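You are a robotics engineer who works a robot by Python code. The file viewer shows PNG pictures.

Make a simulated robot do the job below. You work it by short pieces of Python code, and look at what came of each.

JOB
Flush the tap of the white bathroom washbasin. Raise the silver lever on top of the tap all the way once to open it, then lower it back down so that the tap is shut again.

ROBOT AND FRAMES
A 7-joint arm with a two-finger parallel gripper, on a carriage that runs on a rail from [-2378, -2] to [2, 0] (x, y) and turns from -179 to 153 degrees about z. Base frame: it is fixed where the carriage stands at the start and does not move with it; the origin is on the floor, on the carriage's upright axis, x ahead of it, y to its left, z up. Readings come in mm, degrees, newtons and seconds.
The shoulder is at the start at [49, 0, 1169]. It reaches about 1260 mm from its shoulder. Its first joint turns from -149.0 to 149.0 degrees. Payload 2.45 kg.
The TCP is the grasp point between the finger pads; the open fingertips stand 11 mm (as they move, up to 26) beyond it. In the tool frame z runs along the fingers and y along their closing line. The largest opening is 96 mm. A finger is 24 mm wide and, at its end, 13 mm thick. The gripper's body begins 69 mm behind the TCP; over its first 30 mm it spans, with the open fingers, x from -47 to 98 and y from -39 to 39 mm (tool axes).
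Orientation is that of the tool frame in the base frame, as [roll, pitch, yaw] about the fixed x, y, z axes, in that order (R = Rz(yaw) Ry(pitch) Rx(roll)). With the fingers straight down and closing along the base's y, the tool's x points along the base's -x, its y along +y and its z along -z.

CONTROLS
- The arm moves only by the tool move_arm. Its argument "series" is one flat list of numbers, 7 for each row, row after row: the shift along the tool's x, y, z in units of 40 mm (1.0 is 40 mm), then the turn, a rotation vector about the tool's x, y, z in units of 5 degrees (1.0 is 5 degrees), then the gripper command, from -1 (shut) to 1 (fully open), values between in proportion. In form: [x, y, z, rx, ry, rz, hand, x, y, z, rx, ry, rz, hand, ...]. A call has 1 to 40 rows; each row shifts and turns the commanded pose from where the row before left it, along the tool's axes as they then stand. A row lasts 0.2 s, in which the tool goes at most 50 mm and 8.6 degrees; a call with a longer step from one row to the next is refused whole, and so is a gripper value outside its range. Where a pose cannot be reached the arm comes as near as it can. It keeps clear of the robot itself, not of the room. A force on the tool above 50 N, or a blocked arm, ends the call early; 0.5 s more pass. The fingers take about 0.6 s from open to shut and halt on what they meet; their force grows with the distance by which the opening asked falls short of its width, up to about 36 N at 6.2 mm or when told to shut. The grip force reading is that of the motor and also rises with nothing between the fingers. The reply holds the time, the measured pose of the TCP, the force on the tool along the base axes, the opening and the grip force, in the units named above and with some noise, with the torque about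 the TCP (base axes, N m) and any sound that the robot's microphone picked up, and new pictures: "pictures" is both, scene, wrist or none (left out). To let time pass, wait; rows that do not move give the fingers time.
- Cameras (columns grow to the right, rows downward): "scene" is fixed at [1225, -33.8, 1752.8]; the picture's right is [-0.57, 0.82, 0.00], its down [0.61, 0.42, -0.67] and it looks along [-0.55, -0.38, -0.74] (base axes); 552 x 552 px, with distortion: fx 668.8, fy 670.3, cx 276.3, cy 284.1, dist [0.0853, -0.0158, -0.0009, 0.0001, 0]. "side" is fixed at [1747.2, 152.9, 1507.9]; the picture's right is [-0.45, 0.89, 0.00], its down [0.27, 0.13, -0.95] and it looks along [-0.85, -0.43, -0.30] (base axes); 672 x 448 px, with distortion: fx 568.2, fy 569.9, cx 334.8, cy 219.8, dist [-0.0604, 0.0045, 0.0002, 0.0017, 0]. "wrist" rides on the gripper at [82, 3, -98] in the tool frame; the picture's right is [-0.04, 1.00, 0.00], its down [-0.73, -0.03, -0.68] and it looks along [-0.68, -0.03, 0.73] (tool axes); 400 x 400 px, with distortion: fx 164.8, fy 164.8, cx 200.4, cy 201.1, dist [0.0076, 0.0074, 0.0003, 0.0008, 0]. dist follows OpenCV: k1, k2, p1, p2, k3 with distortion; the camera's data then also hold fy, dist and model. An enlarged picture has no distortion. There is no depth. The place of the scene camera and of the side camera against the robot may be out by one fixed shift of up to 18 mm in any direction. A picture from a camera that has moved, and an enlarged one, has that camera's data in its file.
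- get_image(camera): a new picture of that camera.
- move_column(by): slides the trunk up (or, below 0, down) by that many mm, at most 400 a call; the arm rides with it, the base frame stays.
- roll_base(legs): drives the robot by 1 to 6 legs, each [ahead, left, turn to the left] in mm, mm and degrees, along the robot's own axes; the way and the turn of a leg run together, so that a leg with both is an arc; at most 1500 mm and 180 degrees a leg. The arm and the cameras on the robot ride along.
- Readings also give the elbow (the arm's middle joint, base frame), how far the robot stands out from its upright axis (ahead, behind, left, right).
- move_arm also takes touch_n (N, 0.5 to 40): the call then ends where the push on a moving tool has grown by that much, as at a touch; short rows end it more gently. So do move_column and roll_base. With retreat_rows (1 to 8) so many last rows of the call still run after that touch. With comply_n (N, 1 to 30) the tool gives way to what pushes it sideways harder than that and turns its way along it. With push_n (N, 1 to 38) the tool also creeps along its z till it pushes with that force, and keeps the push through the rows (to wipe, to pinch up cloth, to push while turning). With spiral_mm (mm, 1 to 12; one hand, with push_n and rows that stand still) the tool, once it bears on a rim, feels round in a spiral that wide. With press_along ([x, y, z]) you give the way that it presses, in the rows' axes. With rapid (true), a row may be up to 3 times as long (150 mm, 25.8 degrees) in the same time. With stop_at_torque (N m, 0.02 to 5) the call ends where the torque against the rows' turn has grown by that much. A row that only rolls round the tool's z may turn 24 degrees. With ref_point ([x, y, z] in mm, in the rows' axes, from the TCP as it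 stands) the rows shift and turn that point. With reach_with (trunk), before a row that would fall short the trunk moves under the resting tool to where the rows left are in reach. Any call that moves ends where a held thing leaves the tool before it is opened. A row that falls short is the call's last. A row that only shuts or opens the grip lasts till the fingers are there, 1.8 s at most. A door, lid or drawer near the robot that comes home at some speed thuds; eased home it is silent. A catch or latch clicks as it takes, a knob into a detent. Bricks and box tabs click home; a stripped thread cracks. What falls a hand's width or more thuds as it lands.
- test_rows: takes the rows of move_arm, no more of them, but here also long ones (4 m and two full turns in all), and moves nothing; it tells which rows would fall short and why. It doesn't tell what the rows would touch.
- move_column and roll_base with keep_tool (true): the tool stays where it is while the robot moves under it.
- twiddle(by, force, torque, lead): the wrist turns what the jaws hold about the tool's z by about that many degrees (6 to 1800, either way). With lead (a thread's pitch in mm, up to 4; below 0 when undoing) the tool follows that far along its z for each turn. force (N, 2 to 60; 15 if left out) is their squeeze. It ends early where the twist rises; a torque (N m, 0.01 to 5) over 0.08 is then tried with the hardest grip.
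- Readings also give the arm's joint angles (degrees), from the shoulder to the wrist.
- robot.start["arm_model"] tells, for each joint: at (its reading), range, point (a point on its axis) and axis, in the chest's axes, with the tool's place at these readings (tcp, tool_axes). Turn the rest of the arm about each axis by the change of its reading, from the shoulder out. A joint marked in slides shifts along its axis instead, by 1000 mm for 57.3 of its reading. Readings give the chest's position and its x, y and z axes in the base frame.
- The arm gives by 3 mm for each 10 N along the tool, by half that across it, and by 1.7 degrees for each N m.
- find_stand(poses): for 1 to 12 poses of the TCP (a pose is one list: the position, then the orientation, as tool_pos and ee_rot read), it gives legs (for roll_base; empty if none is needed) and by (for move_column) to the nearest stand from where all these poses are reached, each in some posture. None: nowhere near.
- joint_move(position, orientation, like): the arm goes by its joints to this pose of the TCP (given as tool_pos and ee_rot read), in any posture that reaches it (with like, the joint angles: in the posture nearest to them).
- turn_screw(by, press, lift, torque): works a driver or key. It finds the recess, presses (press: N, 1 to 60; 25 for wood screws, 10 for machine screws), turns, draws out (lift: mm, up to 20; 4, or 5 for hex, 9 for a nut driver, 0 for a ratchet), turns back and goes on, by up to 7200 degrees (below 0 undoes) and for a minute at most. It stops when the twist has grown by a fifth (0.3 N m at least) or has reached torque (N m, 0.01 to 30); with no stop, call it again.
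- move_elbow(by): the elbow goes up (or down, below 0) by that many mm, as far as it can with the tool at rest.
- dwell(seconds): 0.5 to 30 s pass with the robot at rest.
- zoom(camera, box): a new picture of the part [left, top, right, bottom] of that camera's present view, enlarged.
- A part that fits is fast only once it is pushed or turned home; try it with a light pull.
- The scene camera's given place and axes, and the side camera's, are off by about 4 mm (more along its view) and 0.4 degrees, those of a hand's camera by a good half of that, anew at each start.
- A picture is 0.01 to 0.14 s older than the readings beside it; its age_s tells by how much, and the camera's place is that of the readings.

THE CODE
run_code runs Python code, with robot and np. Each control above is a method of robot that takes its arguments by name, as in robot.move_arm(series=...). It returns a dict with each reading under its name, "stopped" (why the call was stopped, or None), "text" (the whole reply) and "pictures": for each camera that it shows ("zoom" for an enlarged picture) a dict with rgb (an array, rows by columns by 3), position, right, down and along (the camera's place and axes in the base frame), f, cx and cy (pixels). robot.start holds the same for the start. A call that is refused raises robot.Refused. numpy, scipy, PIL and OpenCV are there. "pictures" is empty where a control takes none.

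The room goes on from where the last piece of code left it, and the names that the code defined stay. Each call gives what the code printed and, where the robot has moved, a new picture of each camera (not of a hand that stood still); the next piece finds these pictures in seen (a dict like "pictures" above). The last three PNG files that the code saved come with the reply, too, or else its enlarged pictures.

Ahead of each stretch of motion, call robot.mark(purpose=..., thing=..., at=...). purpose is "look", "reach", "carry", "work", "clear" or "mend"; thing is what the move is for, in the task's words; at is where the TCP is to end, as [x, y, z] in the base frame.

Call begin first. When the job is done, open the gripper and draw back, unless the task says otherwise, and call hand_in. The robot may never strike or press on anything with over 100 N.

Request:
begin()

```text
The code runs in /workdir/runs/start0.
clock: 0.0
tool_pos: [748.6, -36.0, 999.7]
ee_rot: [180.0, 0.0, 180.0]
contact_force: [0.4, 0.5, 0.4]
moment: [0.01, -0.01, -0.02]
grip_width: 96.1
grasp_force: 0.1
joint angles: [3.0, 93.9, 7.2, 6.7, 0.0, -93.9, -3.0]
elbow: [651.0, -34.3, 1208.0]
trunk travel left (down, up): [-674.0, 36.0]
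robot x, y, heading: [-1.5, 4.2, 0.0]
stands out: [796.0, 2587.0, 287.0, 219.0]
chest position: [-0.6, 0.6, 1169.1]
chest axes: [[1.0, 0.0, 0.0], [0.0, 1.0, 0.0], [0.0, 0.0, 1.0]]
at 0 s; pictures: scene, wrist, side
```

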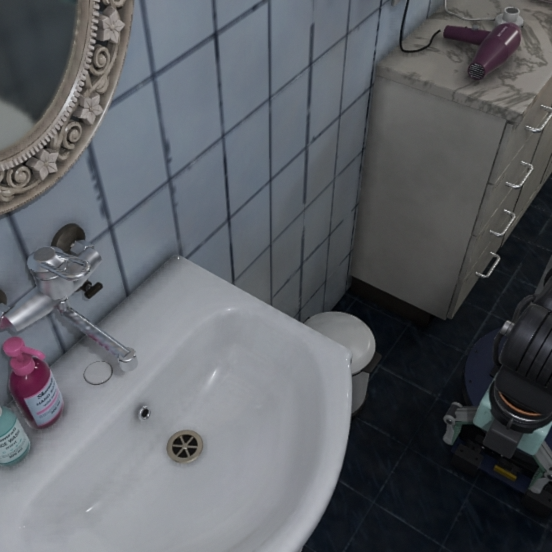

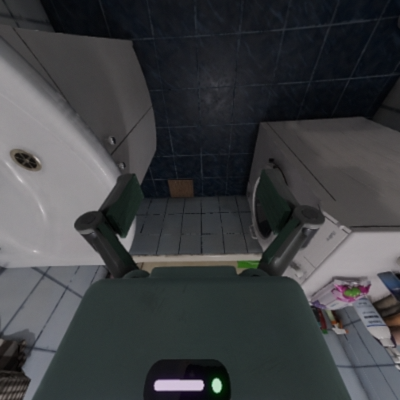

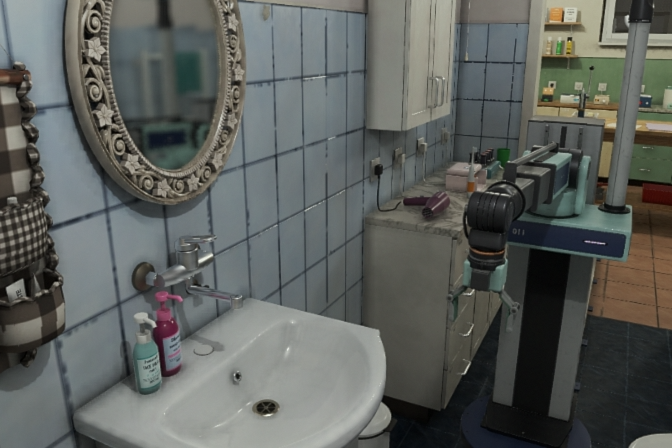

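```python
from PIL import Image
import json
print({k:(v if k not in ('pictures',) else list(v)) for k,v in robot.start.items()})
z1=robot.zoom(camera='scene',box=[10,210,130,330])
z2=robot.zoom(camera='side',box=[150,210,250,310])
for n,z in (('z1',z1),('z2',z2)):
    p=z['pictures']['zoom']; Image.fromarray(p['rgb']).save(n+'.png'); print({k:v for k,v in p.items() if k!='rgb'}, p['rgb'].shape)
```

```text
{'stopped': None, 'text': 'clock: 0.0\ntool_pos: [748.6, -36.0, 999.7]\nee_rot: [180.0, 0.0, 180.0]\ncontact_force: [0.4, 0.5, 0.4]\nmoment: [0.01, -0.01, -0.02]\ngrip_width: 96.1\ngrasp_force: 0.1\njoint angles: [3.0, 93.9, 7.2, 6.7, 0.0, -93.9, -3.0]\nelbow: [651.0, -34.3, 1208.0]\ntrunk travel left (down, up): [-674.0, 36.0]\nrobot x, y, heading: [-1.5, 4.2, 0.0]\nstands out: [796.0, 2587.0, 287.0, 219.0]\nchest position: [-0.6, 0.6, 1169.1]\nchest axes: [[1.0, 0.0, 0.0], [0.0, 1.0, 0.0], [0.0, 0.0, 1.0]]', 'clock': 0.0, 'tool_pos': [748.6, -36.0, 999.7], 'ee_rot': [180.0, 0.0, 180.0], 'contact_force': [0.4, 0.5, 0.4], 'moment': [0.01, -0.01, -0.02], 'grip_width': 96.1, 'grasp_force': 0.1, 'joint angles': [3.0, 93.9, 7.2, 6.7, 0.0, -93.9, -3.0], 'elbow': [651.0, -34.3, 1208.0], 'trunk travel left (down, up)': [-674.0, 36.0], 'robot x, y, heading': [-1.5, 4.2, 0.0], 'stands out': [796.0, 2587.0, 287.0, 219.0], 'chest position': [-0.6, 0.6, 1169.1], 'chest axes': [[1.0, 0.0, 0.0], [0.0, 1.0, 0.0], [0.0, 0.0, 1.0]], 'pictures': ['scene', 'wrist', 'side'], 'arm_model': {'at': [3.01, 93.92, 7.17, 6.67, 0.0, -93.92, -3.01], 'range': [[-147.0, 147.0], [38.0, 138.0], [0.0, 17.0], [0.0, 17.0], [-164.0, 164.0], [-115.0, 115.0], [-172.0, 172.0]], 'point': [[50.0, 0.0, -130.0], [50.0, 0.0, 0.0], [513.3, -24.4, 31.8], [649.2, -31.5, 41.1], [649.2, -31.5, 41.1], [748.8, -36.8, 47.9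], [748.8, -36.8, -17.1]], 'axis': [[0.0, 0.0, -1.0], [-0.0526, -0.9986, 0.0], [0.9963, -0.0524, 0.0683], [0.9963, -0.0524, 0.0683], [0.9963, -0.0524, 0.0683], [-0.0526, -0.9986, 0.0001], [0.0, -0.0001, -1.0]], 'slides': [False, False, True, True, False, False, False], 'tcp': [748.8, -36.8, -168.7], 'tool_axes': [[-1.0, 0.0, 0.0], [0.0, 1.0, -0.0001], [0.0, -0.0001, -1.0]]}}
{'position': array([1225. ,  -33.8, 1752.8]), 'right': array([-0.5713,  0.8207,  0.    ]), 'down': array([ 0.6079,  0.4232, -0.6719]), 'along': array([-0.5514, -0.3839, -0.7406]), 'f': 3098.7, 'cx': 1222.2, 'cy': 340.6, 'age_s': 0.114} (552, 552, 3)
{'position': array([1747.2,  152.9, 1507.9]), 'right': array([-0.4505,  0.8928,  0.    ]), 'down': array([ 0.2657,  0.1341, -0.9547]), 'along': array([-0.8523, -0.4301, -0.2976]), 'f': 2529.8, 'cx': 940.4, 'cy': 43.7, 'age_s': 0.101} (448, 672, 3)
at 0 s; pictures: z1.png, z2.png
```

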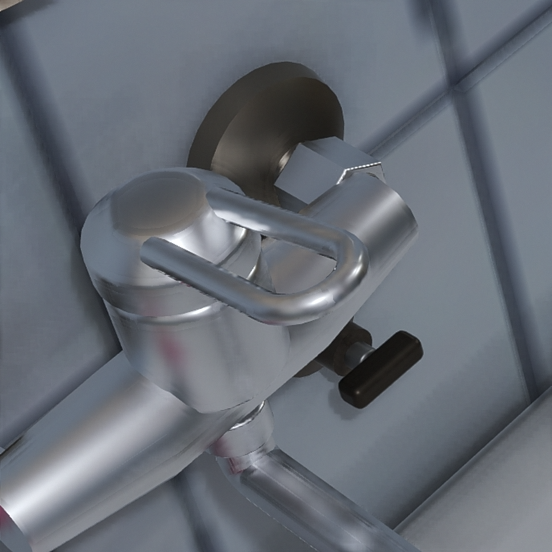

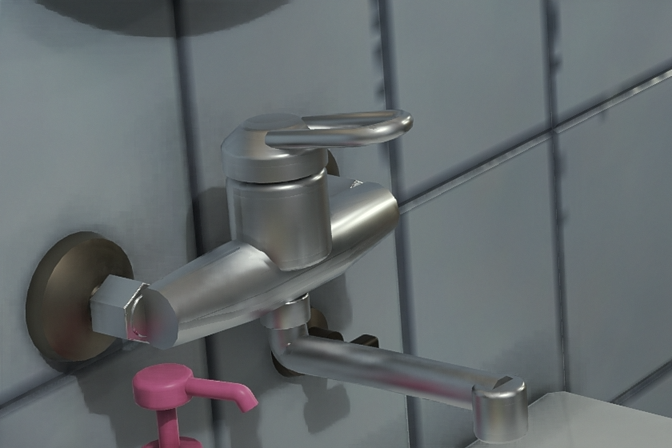

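```python
z3=robot.zoom(camera='scene',box=[22,230,98,306])
z4=robot.zoom(camera='side',box=[168,222,228,262])
for n,z in (('z3',z3),('z4',z4)):
    p=z['pictures']['zoom']; im=Image.fromarray(p['rgb']); im.resize((im.width*2,im.height*2),Image.LANCZOS).save(n+'.png'); print({k:v for k,v in p.items() if k!='rgb'}, p['rgb'].shape)
def ray(p,u,v):
    d=np.array(p['along'])+np.array(p['right'])*(u-p['cx'])/p['f']+np.array(p['down'])*(v-p['cy'])/p['f']
    return np.array(p['position'],float), d/np.linalg.norm(d)
def tri(*rs):
    A=np.zeros((3,3));b=np.zeros(3)
    for o,d in rs:
        M=np.eye(3)-np.outer(d,d);A+=M;b+=M@o
    x=np.linalg.solve(A,b)
    return x,[round(float(np.linalg.norm(np.cross(x-o,d))),1) for o,d in rs]
def proj(p,X):
    d=np.array(X,float)-np.array(p['position'])
    return np.array([p['cx']+p['f']*(d@p['right'])/(d@p['along']),p['cy']+p['f']*(d@p['down'])/(d@p['along'])])
P1=z1['pictures']['zoom'];P2=z2['pictures']['zoom'];P3=z3['pictures']['zoom'];P4=z4['pictures']['zoom']
for n,a,b in [('captop',(160,203),(272,122)),('near root',(148,251),(270,139)),('tip',(343,292),(405,124)),('knob',(382,368),(362,342))]:
    print(n,tri(ray(P1,*a),ray(P2,*b)))
```

```text
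{'position': array([1225. ,  -33.8, 1752.8]), 'right': array([-0.5713,  0.8207,  0.    ]), 'down': array([ 0.6079,  0.4232, -0.6719]), 'along': array([-0.5514, -0.3839, -0.7406]), 'f': 4901.9, 'cx': 1846.2, 'cy': 392.5, 'age_s': 0.114} (552, 552, 3)
{'position': array([1747.2,  152.9, 1507.9]), 'right': array([-0.4505,  0.8928,  0.    ]), 'down': array([ 0.2657,  0.1341, -0.9547]), 'along': array([-0.8523, -0.4301, -0.2976]), 'f': 6272.2, 'cx': 1854.1, 'cy': -21.9, 'age_s': 0.101} (448, 672, 3)
captop (array([ 883.02283413, -639.90104025, 1118.8227742 ]), [3.4, 3.4])
near root (array([ 896.81945351, -629.88360942, 1116.45368291]), [3.8, 3.8])
tip (array([ 884.22891935, -560.48882848, 1130.71299416]), [4.0, 4.0])
knob (array([ 817.60555698, -653.88666541,  977.57026866]), [5.1, 5.1])
at 0 s; pictures: z3.png, z4.png
```

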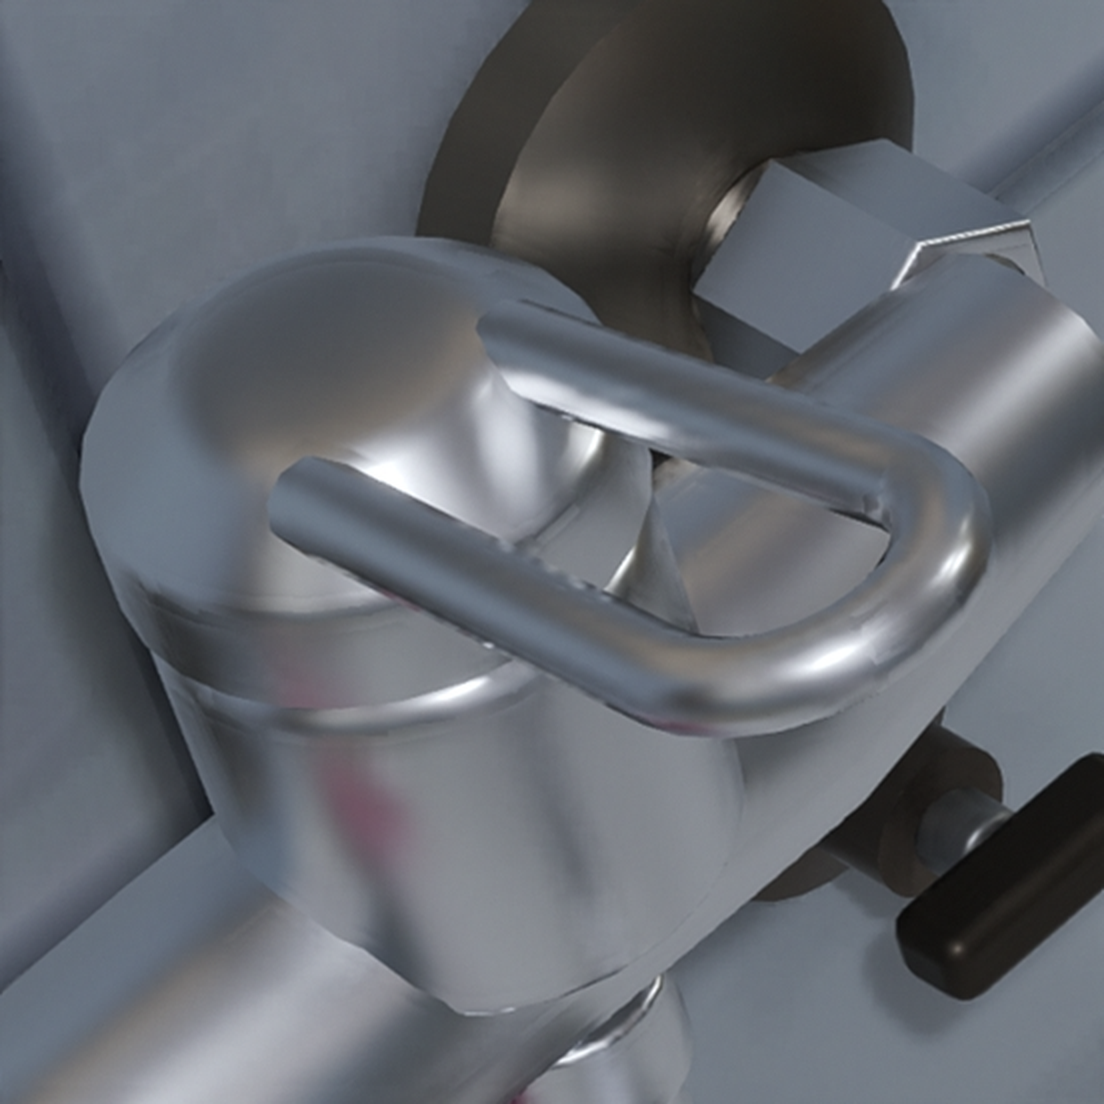

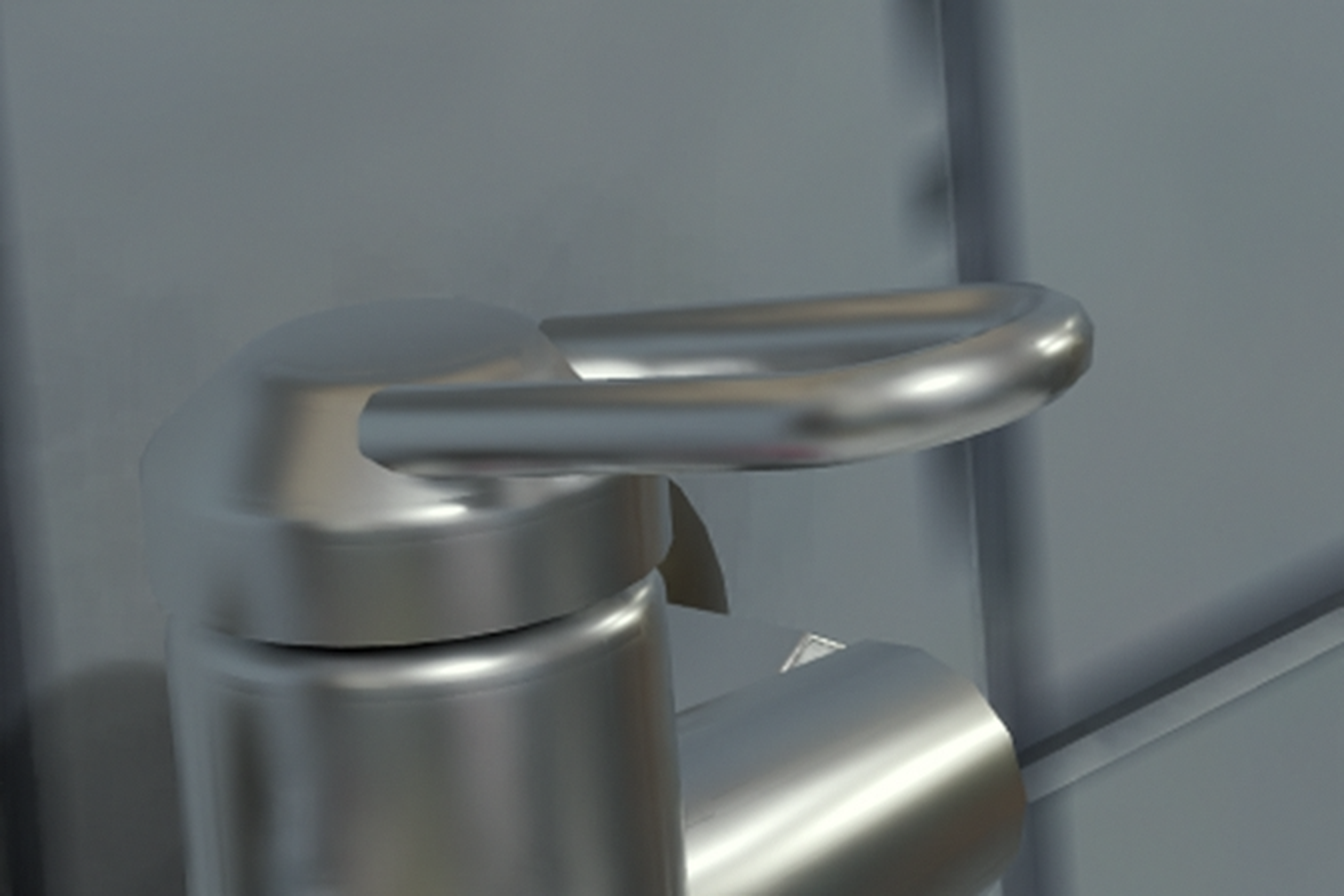

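```python
z5=robot.zoom(camera='scene',box=[432,380,552,500])
z6=robot.zoom(camera='side',box=[425,260,545,340])
z7=robot.zoom(camera='side',box=[100,190,280,330])
for n,z in (('z5',z5),('z6',z6),('z7',z7)):
    p=z['pictures']['zoom']; im=Image.fromarray(p['rgb']); im.resize((im.width*2,im.height*2),Image.LANCZOS).save(n+'.png'); print({k:v for k,v in p.items() if k!='rgb'}, p['rgb'].shape)
P5=z5['pictures']['zoom'];P6=z6['pictures']['zoom'];P7=z7['pictures']['zoom']
T=np.array([748.6,-36,999.7])
for d in ([0,48,0],[0,-48,0],[0,48,-11],[0,-48,-11],[12,48,-11],[12,-48,-11]):
    print(d,proj(P5,T+d)*2,proj(P6,T+d)*2)
```

```text
{'position': array([1225. ,  -33.8, 1752.8]), 'right': array([-0.5713,  0.8207,  0.    ]), 'down': array([ 0.6079,  0.4232, -0.6719]), 'along': array([-0.5514, -0.3839, -0.7406]), 'f': 3115.8, 'cx': -715.1, 'cy': -439.8, 'age_s': 0.114} (552, 552, 3)
{'position': array([1747.2,  152.9, 1507.9]), 'right': array([-0.4505,  0.8928,  0.    ]), 'down': array([ 0.2657,  0.1341, -0.9547]), 'along': array([-0.8523, -0.4301, -0.2976]), 'f': 3133.9, 'cx': -497.9, 'cy': -220.5, 'age_s': 0.101} (448, 672, 3)
{'position': array([1747.2,  152.9, 1507.9]), 'right': array([-0.4505,  0.8928,  0.    ]), 'down': array([ 0.2657,  0.1341, -0.9547]), 'along': array([-0.8523, -0.4301, -0.2976]), 'f': 1799.5, 'cx': 800.3, 'cy': 95.1, 'age_s': 0.101} (448, 672, 3)
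[0, 48, 0] [974.07370636 950.54164252] [915.13945819 743.9598721 ]
[0, -48, 0] [283.85671767 568.7154245 ] [357.19120821 626.57965709]
[0, 48, -11] [949.92237041 988.94832986] [909.27233798 802.05610612]
[0, -48, -11] [267.38715974 609.12143679] [353.19201501 682.85693519]
[12, 48, -11] [ 916.39025467 1060.83237257] [895.63645902 833.02003988]
[12, -48, -11] [229.95554467 674.86868593] [334.88610705 711.544694  ]
at 0 s; pictures: z5.png, z6.png, z7.png
```

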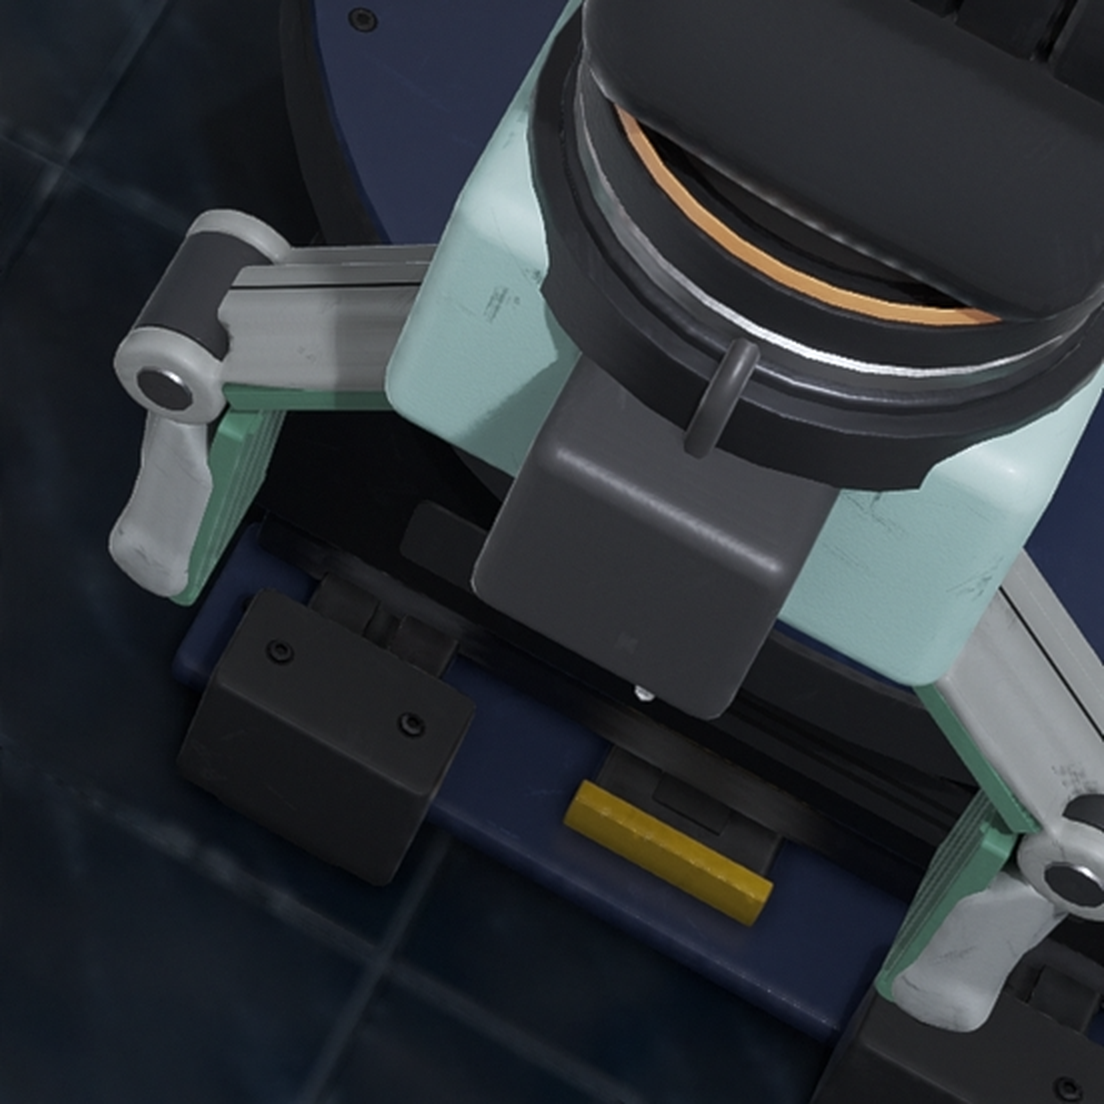

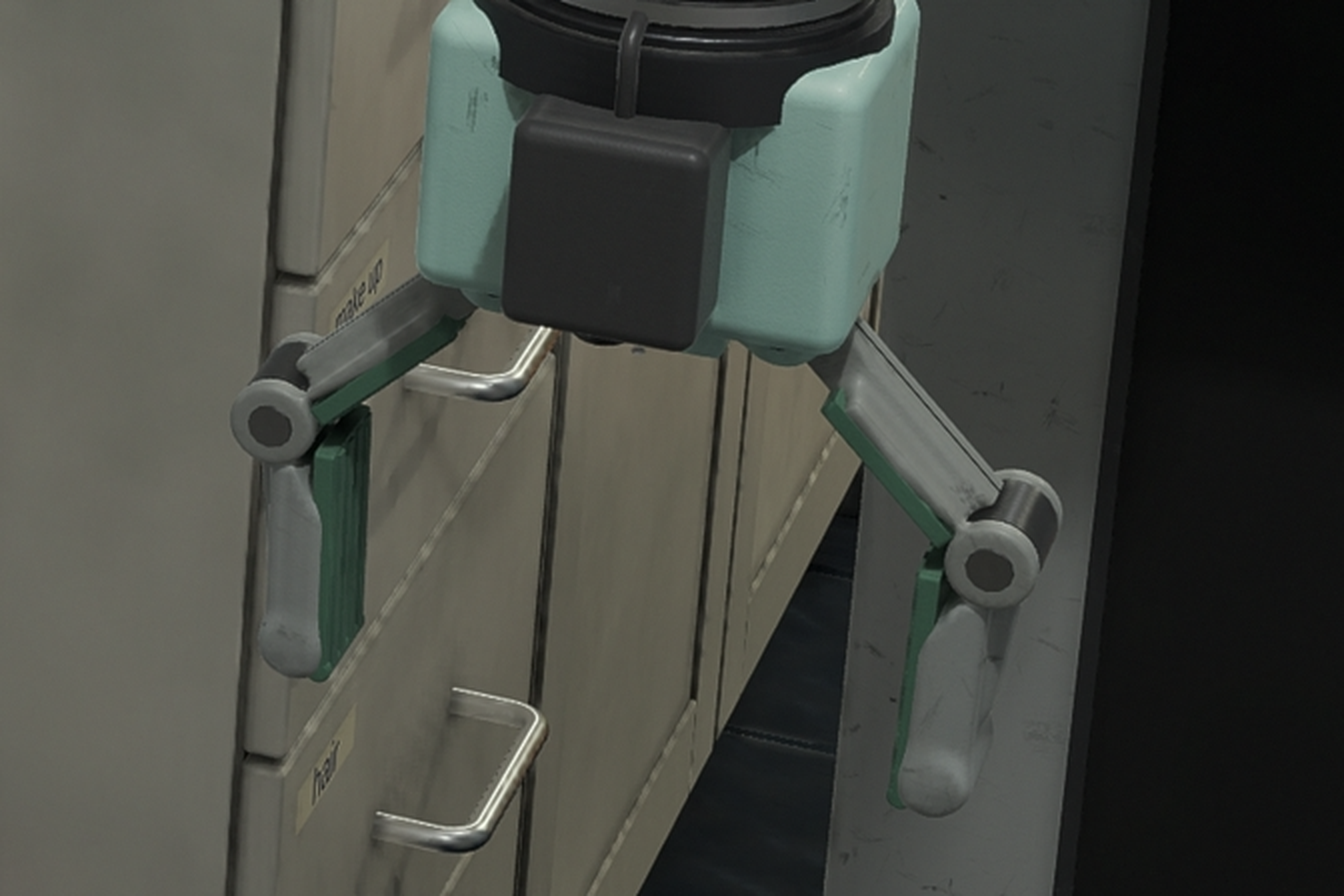

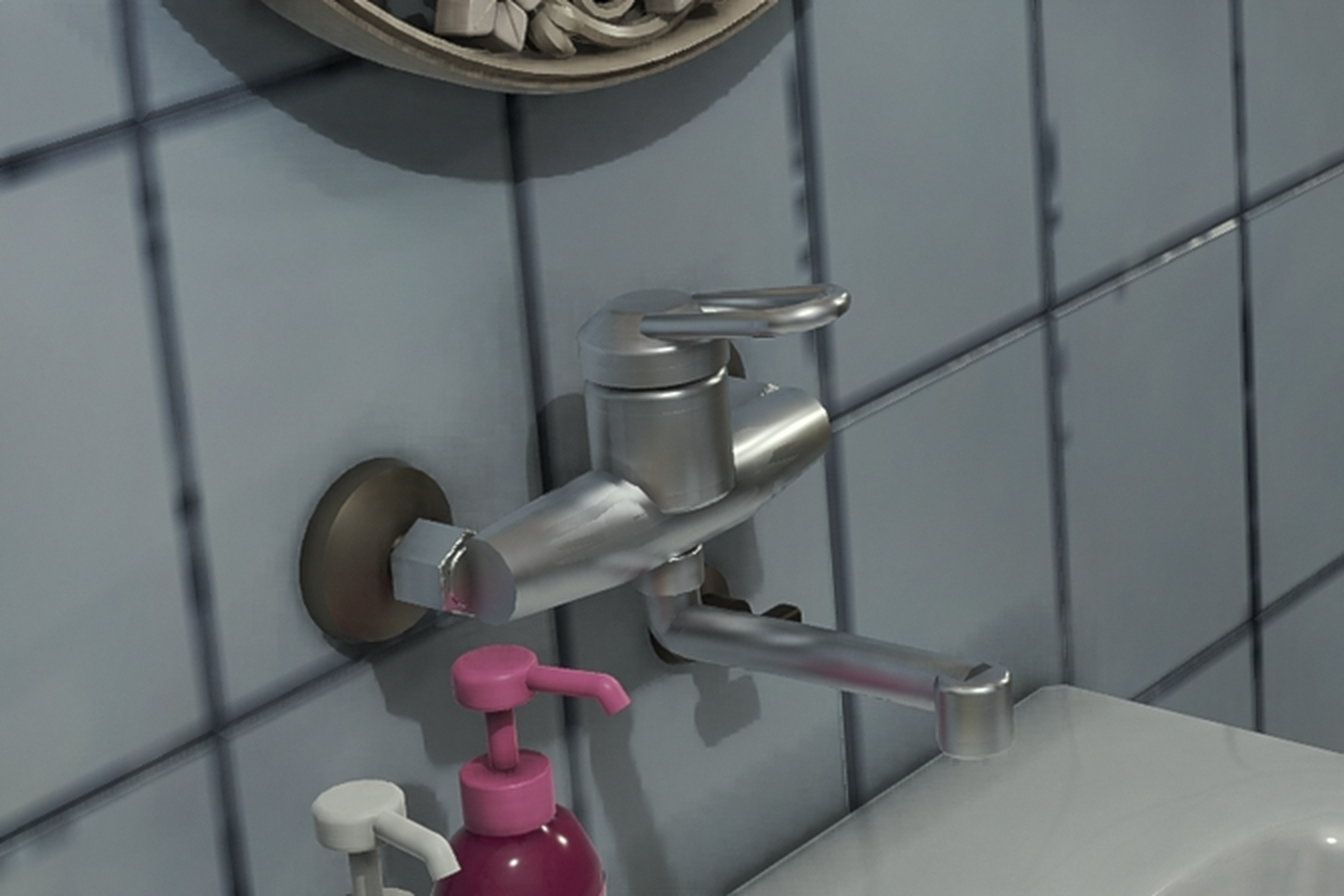

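```python
h=lambda a:(a[0]/2-.25,a[1]/2-.25)
for n,a,b in [('padL',(190,604),(327,682)),('padR',(878,990),(890,804)),('pinL',(162,389),(270,425)),('pinR',(1077,886),(989,570))]:
    print(n,tri(ray(P5,*h(a)),ray(P6,*h(b))))
for n,a,b in [('captop',(335,355),(400,340)),('near root',(290,500),(368,425)),('near bend',(690,685),(815,418)),('far bend',(915,480),(1000,318)),('tip',(890,635),(1010,372)),('hexcorner',(918,244),(808,634))]:
    print(n,tri(ray(P3,*h(a)),ray(P4,*h(b))))
z8=robot.zoom(camera='scene',box=[0,170,220,390]);P8=z8['pictures']['zoom']
im=Image.fromarray(P8['rgb']); im.resize((im.width*2,im.height*2),Image.LANCZOS).save('z8.png')
```

```text
padL (array([753.58552872, -90.37870626, 989.75564679]), [2.8, 2.8])
padR (array([753.50410426,   6.84827233, 989.3250947 ]), [2.7, 2.7])
pinL (array([ 756.64836832, -102.87387838, 1038.01722413]), [2.9, 2.9])
pinR (array([ 755.72377219,   19.43037273, 1036.89513409]), [2.5, 2.5])
captop (array([ 883.83907434, -638.34919589, 1119.79430471]), [3.3, 3.3])
near root (array([ 897.02240167, -631.00724579, 1116.51407326]), [3.2, 3.2])
near bend (array([ 897.21571659, -576.96726157, 1125.69776924]), [3.1, 3.1])
far bend (array([ 868.82176729, -578.22000401, 1126.48820738]), [3.1, 3.1])
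tip (array([ 884.29366838, -564.81691838, 1128.08722196]), [3.2, 3.2])
hexcorner (array([ 808.61129826, -656.88543113, 1062.15951659]), [4.1, 4.1])
at 0 s; pictures: z8.png
```

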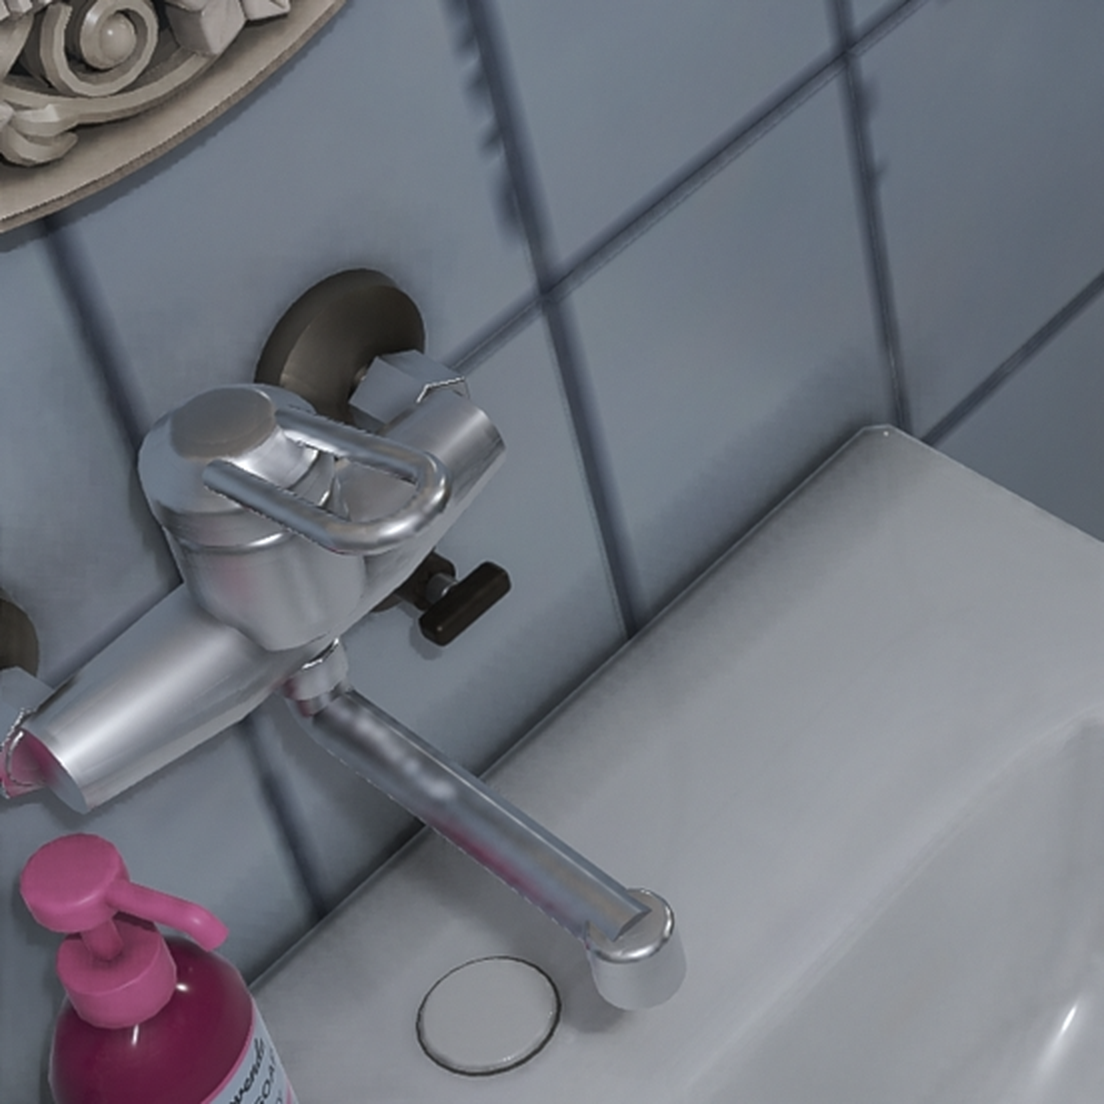

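```python
from scipy.spatial.transform import Rotation as Ro
OFF=np.array([5,5.8,-0.8])
for n,a,b in [('spout top',(630,922),(975,678)),('pump',(72,868),(495,662)),('basin corner',(885,428),(1060,687)),('tile',(548,297),(835,427)),('tile2',(848,57),(1050,312))]:
    x,e=tri(ray(P8,*h(a)),ray(P7,*h(b)));print(n,(x+OFF).round(1),e)
def Rt(tilt): # fingers toward the wall, tilted down by tilt degrees; closing line upright
    return Ro.from_euler('x',-(90-tilt),degrees=True)*Ro.from_euler('xyz',[180,0,180],degrees=True)
def pose(r): return np.array(r['tool_pos'],float),Ro.from_euler('xyz',r['ee_rot'],degrees=True)
def rows(p,R,way):
    out=[]
    for q,S,w in way:
        out+=list(R.inv().apply(np.array(q)-p)/40)+list((R.inv()*S).as_rotvec(degrees=True)/5)+[float(np.clip(w/48-1,-1,1))]
        p,R=np.array(q,float),S
    return [float(v) for v in out]
p0,R0=pose(robot.start)
tip=np.array([888.,-559,1127.3]); ax=Rt(10).apply([0,0,1]); print(ax,Rt(10).as_matrix().round(2))
pre=tip-ax*60
c1=p0+np.array([50,-110,70]); c2=pre-ax*130
N=19;way=[]
for i in range(1,N+1):
    t=i/N;s=t*t*(3-2*t)
    q=(1-s)**3*p0+3*s*(1-s)**2*c1+3*s*s*(1-s)*c2+s**3*pre
    way.append((q,Rt(90-80*s),96-(96-34)*s))
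S=rows(p0,R0,way);A=np.array(S).reshape(-1,7);print(pre,np.linalg.norm(A[:,:3],axis=1).max()*40,np.linalg.norm(A[:,3:6],axis=1).max()*5)
H=np.array([888,-635,1097.]);g=tip-ax*10
w2=way+[(g,Rt(10),34)]+[(H+Ro.from_euler('x',a,degrees=True).apply(g-H),Rt(10+a),12) for a in range(5,50,5)]
print(robot.test_rows(series=rows(p0,R0,w2))['text'])
```

```text
spout top [ 900.3 -500.2 1014.6] [3.5, 3.5]
pump [ 977.9 -628.7 1025.7] [3.3, 3.3]
basin corner [ 601.8 -686.9  847.2] [5.2, 5.2]
tile [ 731.8 -692.5 1010.7] [6.0, 6.0]
tile2 [ 586.2 -693.7 1011.4] [5.0, 5.0]
[ 0.         -0.98480775 -0.17364818] [[-1.    0.    0.  ]
 [ 0.    0.17 -0.98]
 [-0.   -0.98 -0.17]]
[ 888.         -499.91153482 1137.71889066] 45.03521014116728 6.309957719784217
every row is in reach
at 0 s; pictures: scene, wrist, side
```

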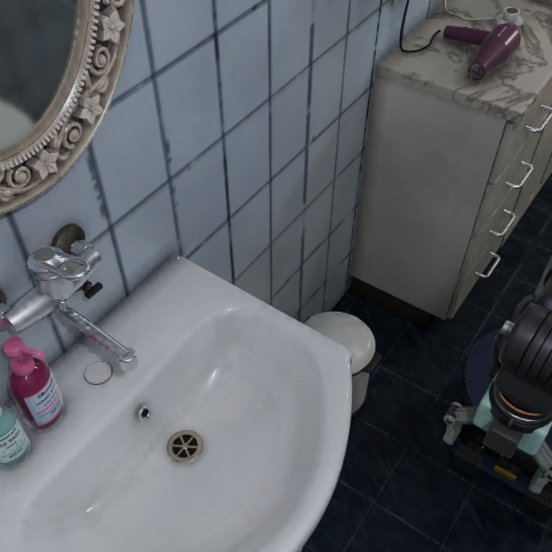

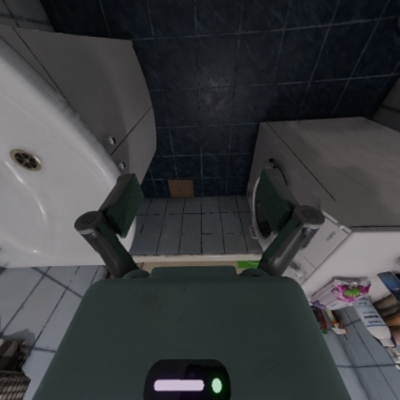

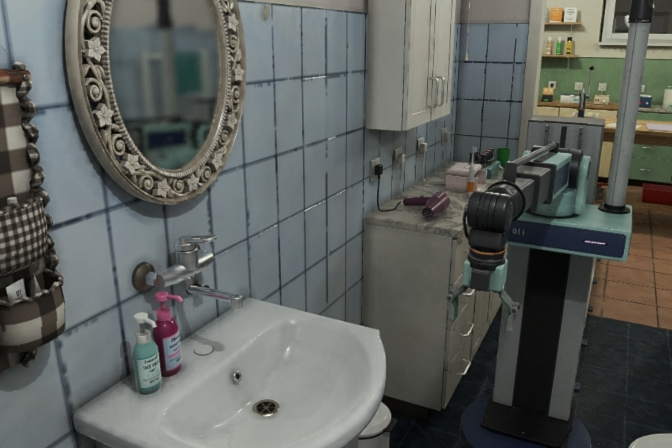

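```python
robot.mark(purpose='reach',thing='silver lever of the tap',at=[float(v) for v in pre.round(0)])
r=robot.move_arm(series=S);print(r['text'])
def zz(cam,box,name):
    p=robot.zoom(camera=cam,box=box)['pictures']['zoom'];im=Image.fromarray(p['rgb']); im.resize((im.width*2,im.height*2),Image.LANCZOS).save(name+'.png');return p
Pa=zz('scene',[20,220,180,380],'a');Pb=zz('side',[168,205,288,285],'b');Pc=zz('wrist',[120,120,280,280],'c')
```

```text
clock: 4.3
tool_pos: [888.7, -499.6, 1137.9]
ee_rot: [-99.9, 0.0, 179.9]
contact_force: [0.5, 0.8, 0.1]
moment: [0.0, 0.02, 0.0]
grip_width: 34.7
grasp_force: 0.1
joint angles: [18.9, 90.4, 12.4, 12.0, -79.5, -71.5, -3.7]
elbow: [792.5, -257.3, 1175.4]
joints allow a turn about the tool's z of: [170.0, -160.0]
trunk travel left (down, up): [-674.0, 36.0]
robot x, y, heading: [-1.5, 4.2, 0.0]
stands out: [936.0, 2587.0, 287.0, 531.0]
chest position: [-0.5, 0.6, 1169.1]
chest axes: [[1.0, 0.0, 0.0], [0.0, 1.0, 0.0], [0.0, 0.0, 1.0]]
at 4 s; pictures: scene, wrist, side, a.png, b.png, c.png
```

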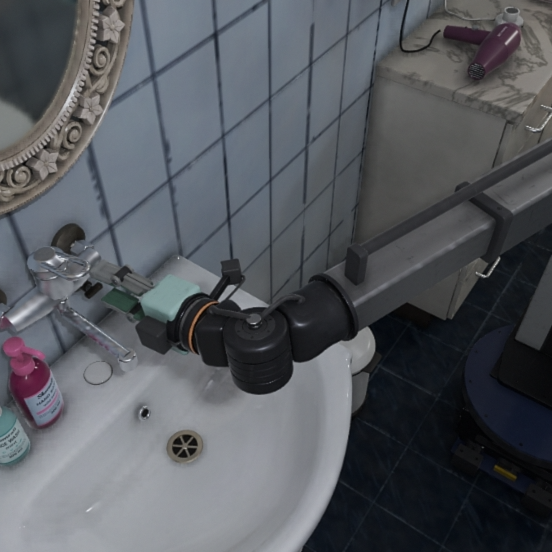

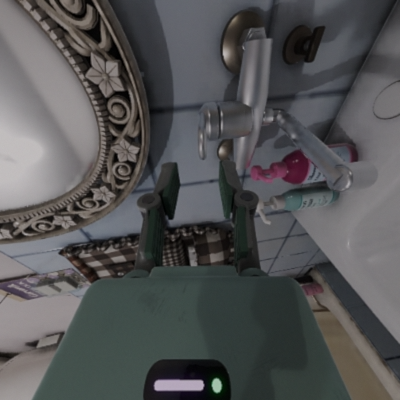

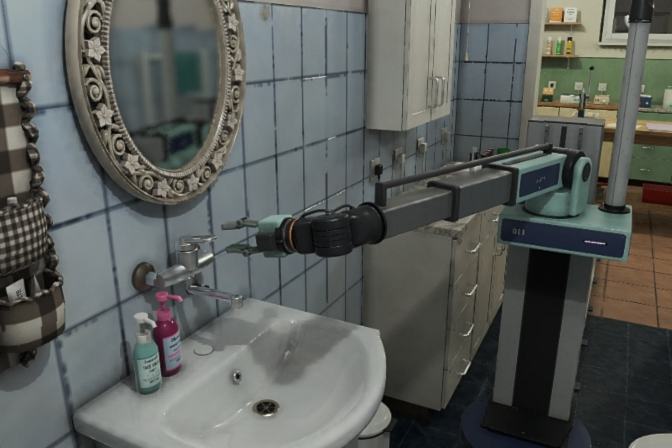

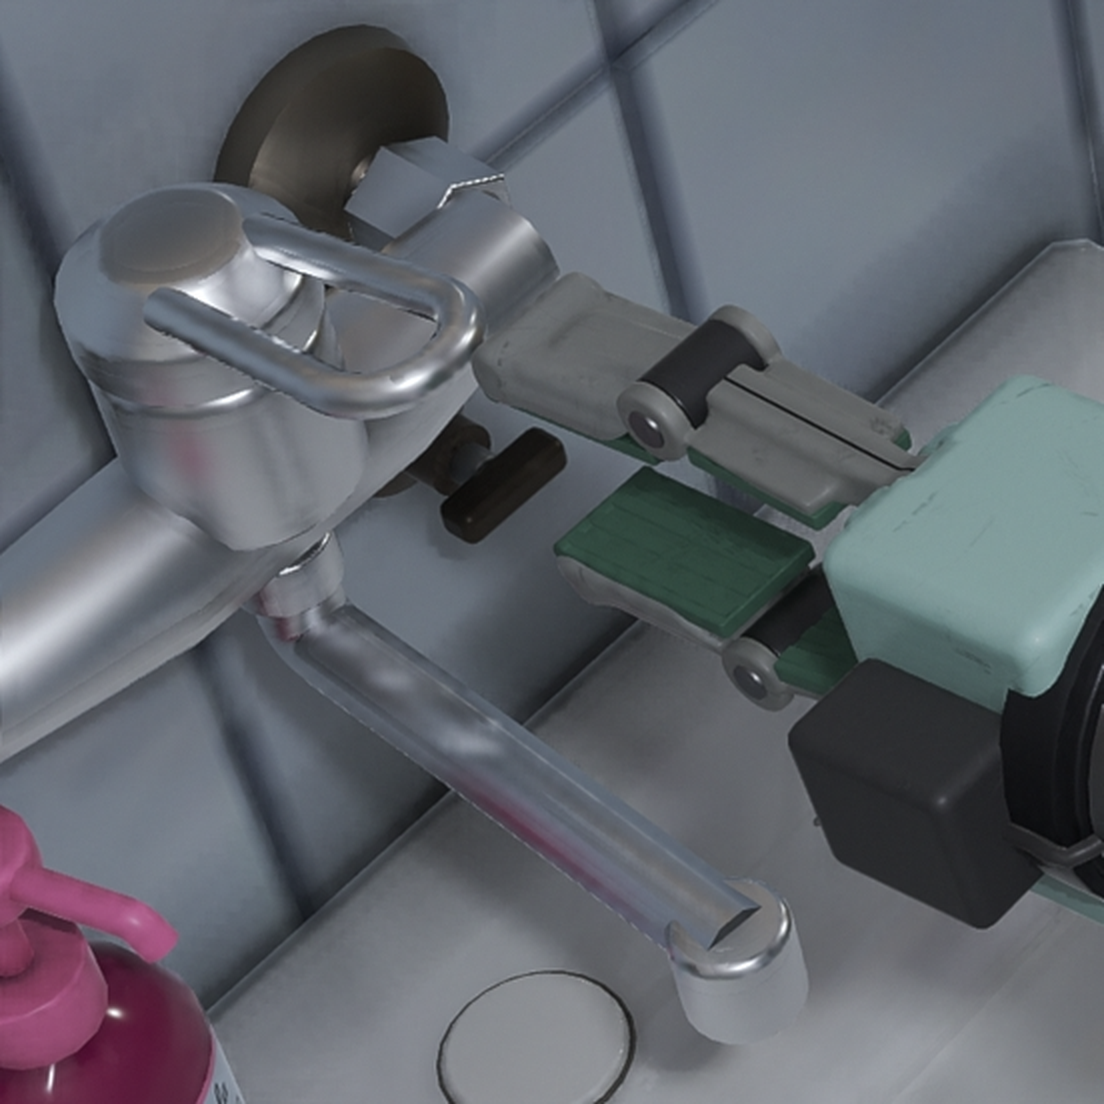

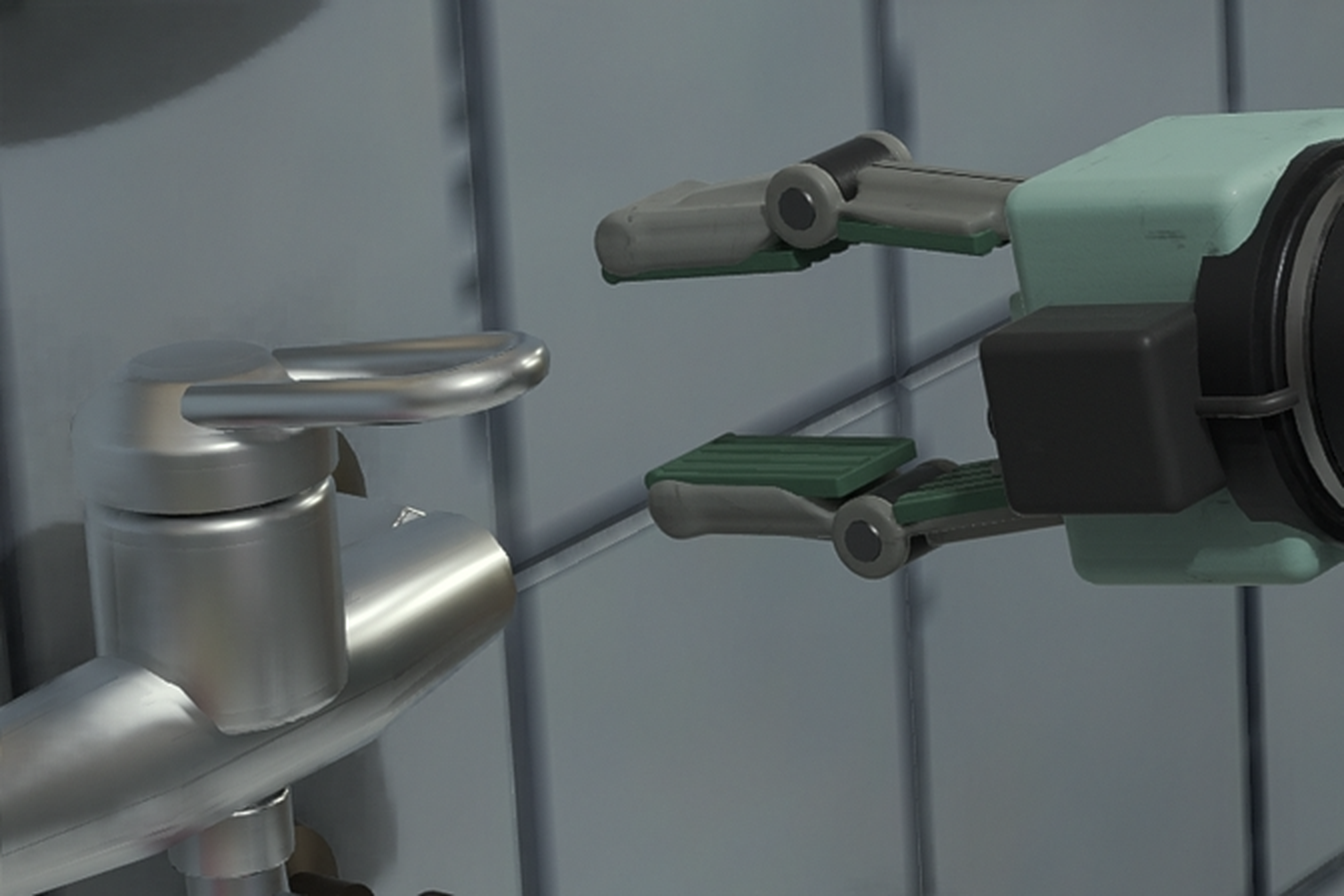

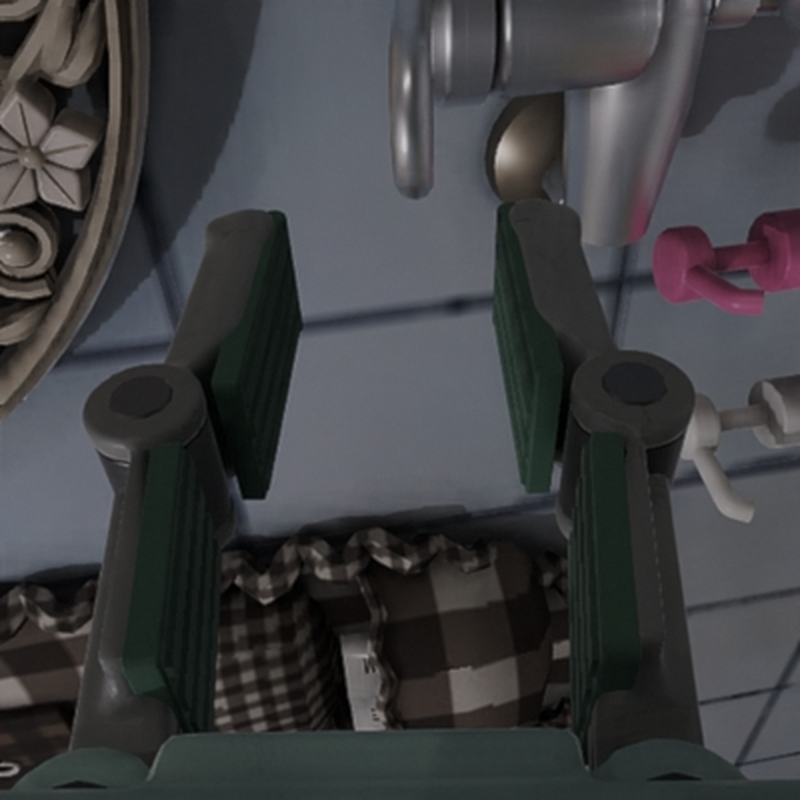

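```python
p1,R1=pose(r)
pts={}
for n,a,b in [('lo tip near',(556,546),(648,474)),('lo tip far',(643,467),(730,435)),('lo back near',(724,624),(838,477)),('lo back far',(811,543),(914,439)),('pin up',(646,428),(797,208)),('pin lo',(749,682),(863,541))]:
    x,e=tri(ray(Pa,*h(a)),ray(Pb,*h(b)));pts[n]=x;print(n,x.round(1),R1.inv().apply(x+OFF-p1).round(1),e)
print('tip in tool',R1.inv().apply(tip-p1), proj(Pc,tip)*2)
for n,x in [('near bend',(897.2,-577,1125.7)),('far bend',(868.8,-578.2,1126.5)),('root',(869,-631,1116.5))]:
    print(n,proj(Pc,np.array(x)+OFF)*2,R1.inv().apply(np.array(x)+OFF-p1))
print(Pc['f'])
```

```text
lo tip near [ 898.6 -522.6 1120.5] [-14.9  15.   20. ] [3.0, 3.0]
lo tip far [ 875.8 -522.2 1120.9] [ 7.9 14.7 19.6] [3.7, 3.7]
lo back near [ 897.9 -481.1 1126.4] [-14.1  16.3 -21.9] [2.8, 2.8]
lo back far [ 874.9 -481.3 1126.2] [  8.8  16.5 -21.6] [3.1, 3.1]
pin up [ 899.7 -485.7 1176.1] [-16.  -33.5 -25.9] [3.0, 3.0]
pin lo [ 899.7 -475.3 1116. ] [-15.9  27.5 -25.7] [3.0, 3.0]
tip in tool [ 0.59632643  0.2293758  60.33905685] [408.5984209  176.45176372]
near bend [411.67601074 207.59388644] [-13.62494495   0.50036739  72.74558755]
far bend [402.29230205  82.6288746 ] [14.7729174  -0.50255674 73.83900289]
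root [405.38767714   0.71225027] [ 14.48076437   0.27075387 127.57164323]
412.9
at 4 s; pictures: none, as the robot has not moved
```

```python
tip=p1+R1.apply([4,2,64.5]); g=tip+ax*2; print(tip,g)
robot.mark(purpose='reach',thing='silver lever of the tap',at=[float(v) for v in g.round(0)])
way=[]
for s,w in zip([.1,.32,.58,.8,.94,1,1],[34,34,34,30,22,14,11.5]):
    way.append((p1+(g-p1)*s,Rt(10),w))
r=robot.move_arm(series=rows(p1,R1,way));print(r['text'])
Pa=zz('scene',[15,215,135,335],'a');Pb=zz('side',[160,200,265,270],'b');Pc=zz('wrist',[120,100,280,260],'c')
```

```text
[ 884.58970886 -562.78861577 1124.84035438] [ 884.58970886 -564.75823128 1124.49305802]
clock: 6.5
tool_pos: [883.1, -565.6, 1125.4]
ee_rot: [-100.4, -0.2, -179.9]
contact_force: [-0.1, 0.1, -2.6]
moment: [0.06, -0.02, -0.04]
grip_width: 10.8
grasp_force: 1.3
joint angles: [22.9, 89.7, 13.0, 12.5, -79.0, -67.3, -4.1]
elbow: [788.6, -310.7, 1163.4]
joints allow a turn about the tool's z of: [170.0, -160.0]
trunk travel left (down, up): [-674.0, 36.0]
robot x, y, heading: [-1.5, 4.2, 0.0]
stands out: [931.0, 2587.0, 287.0, 595.0]
chest position: [-0.4, 0.5, 1169.1]
chest axes: [[1.0, 0.0, -0.0002], [0.0, 1.0, 0.0001], [0.0002, -0.0001, 1.0]]
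at 7 s; pictures: scene, wrist, side, a.png, b.png, c.png
```

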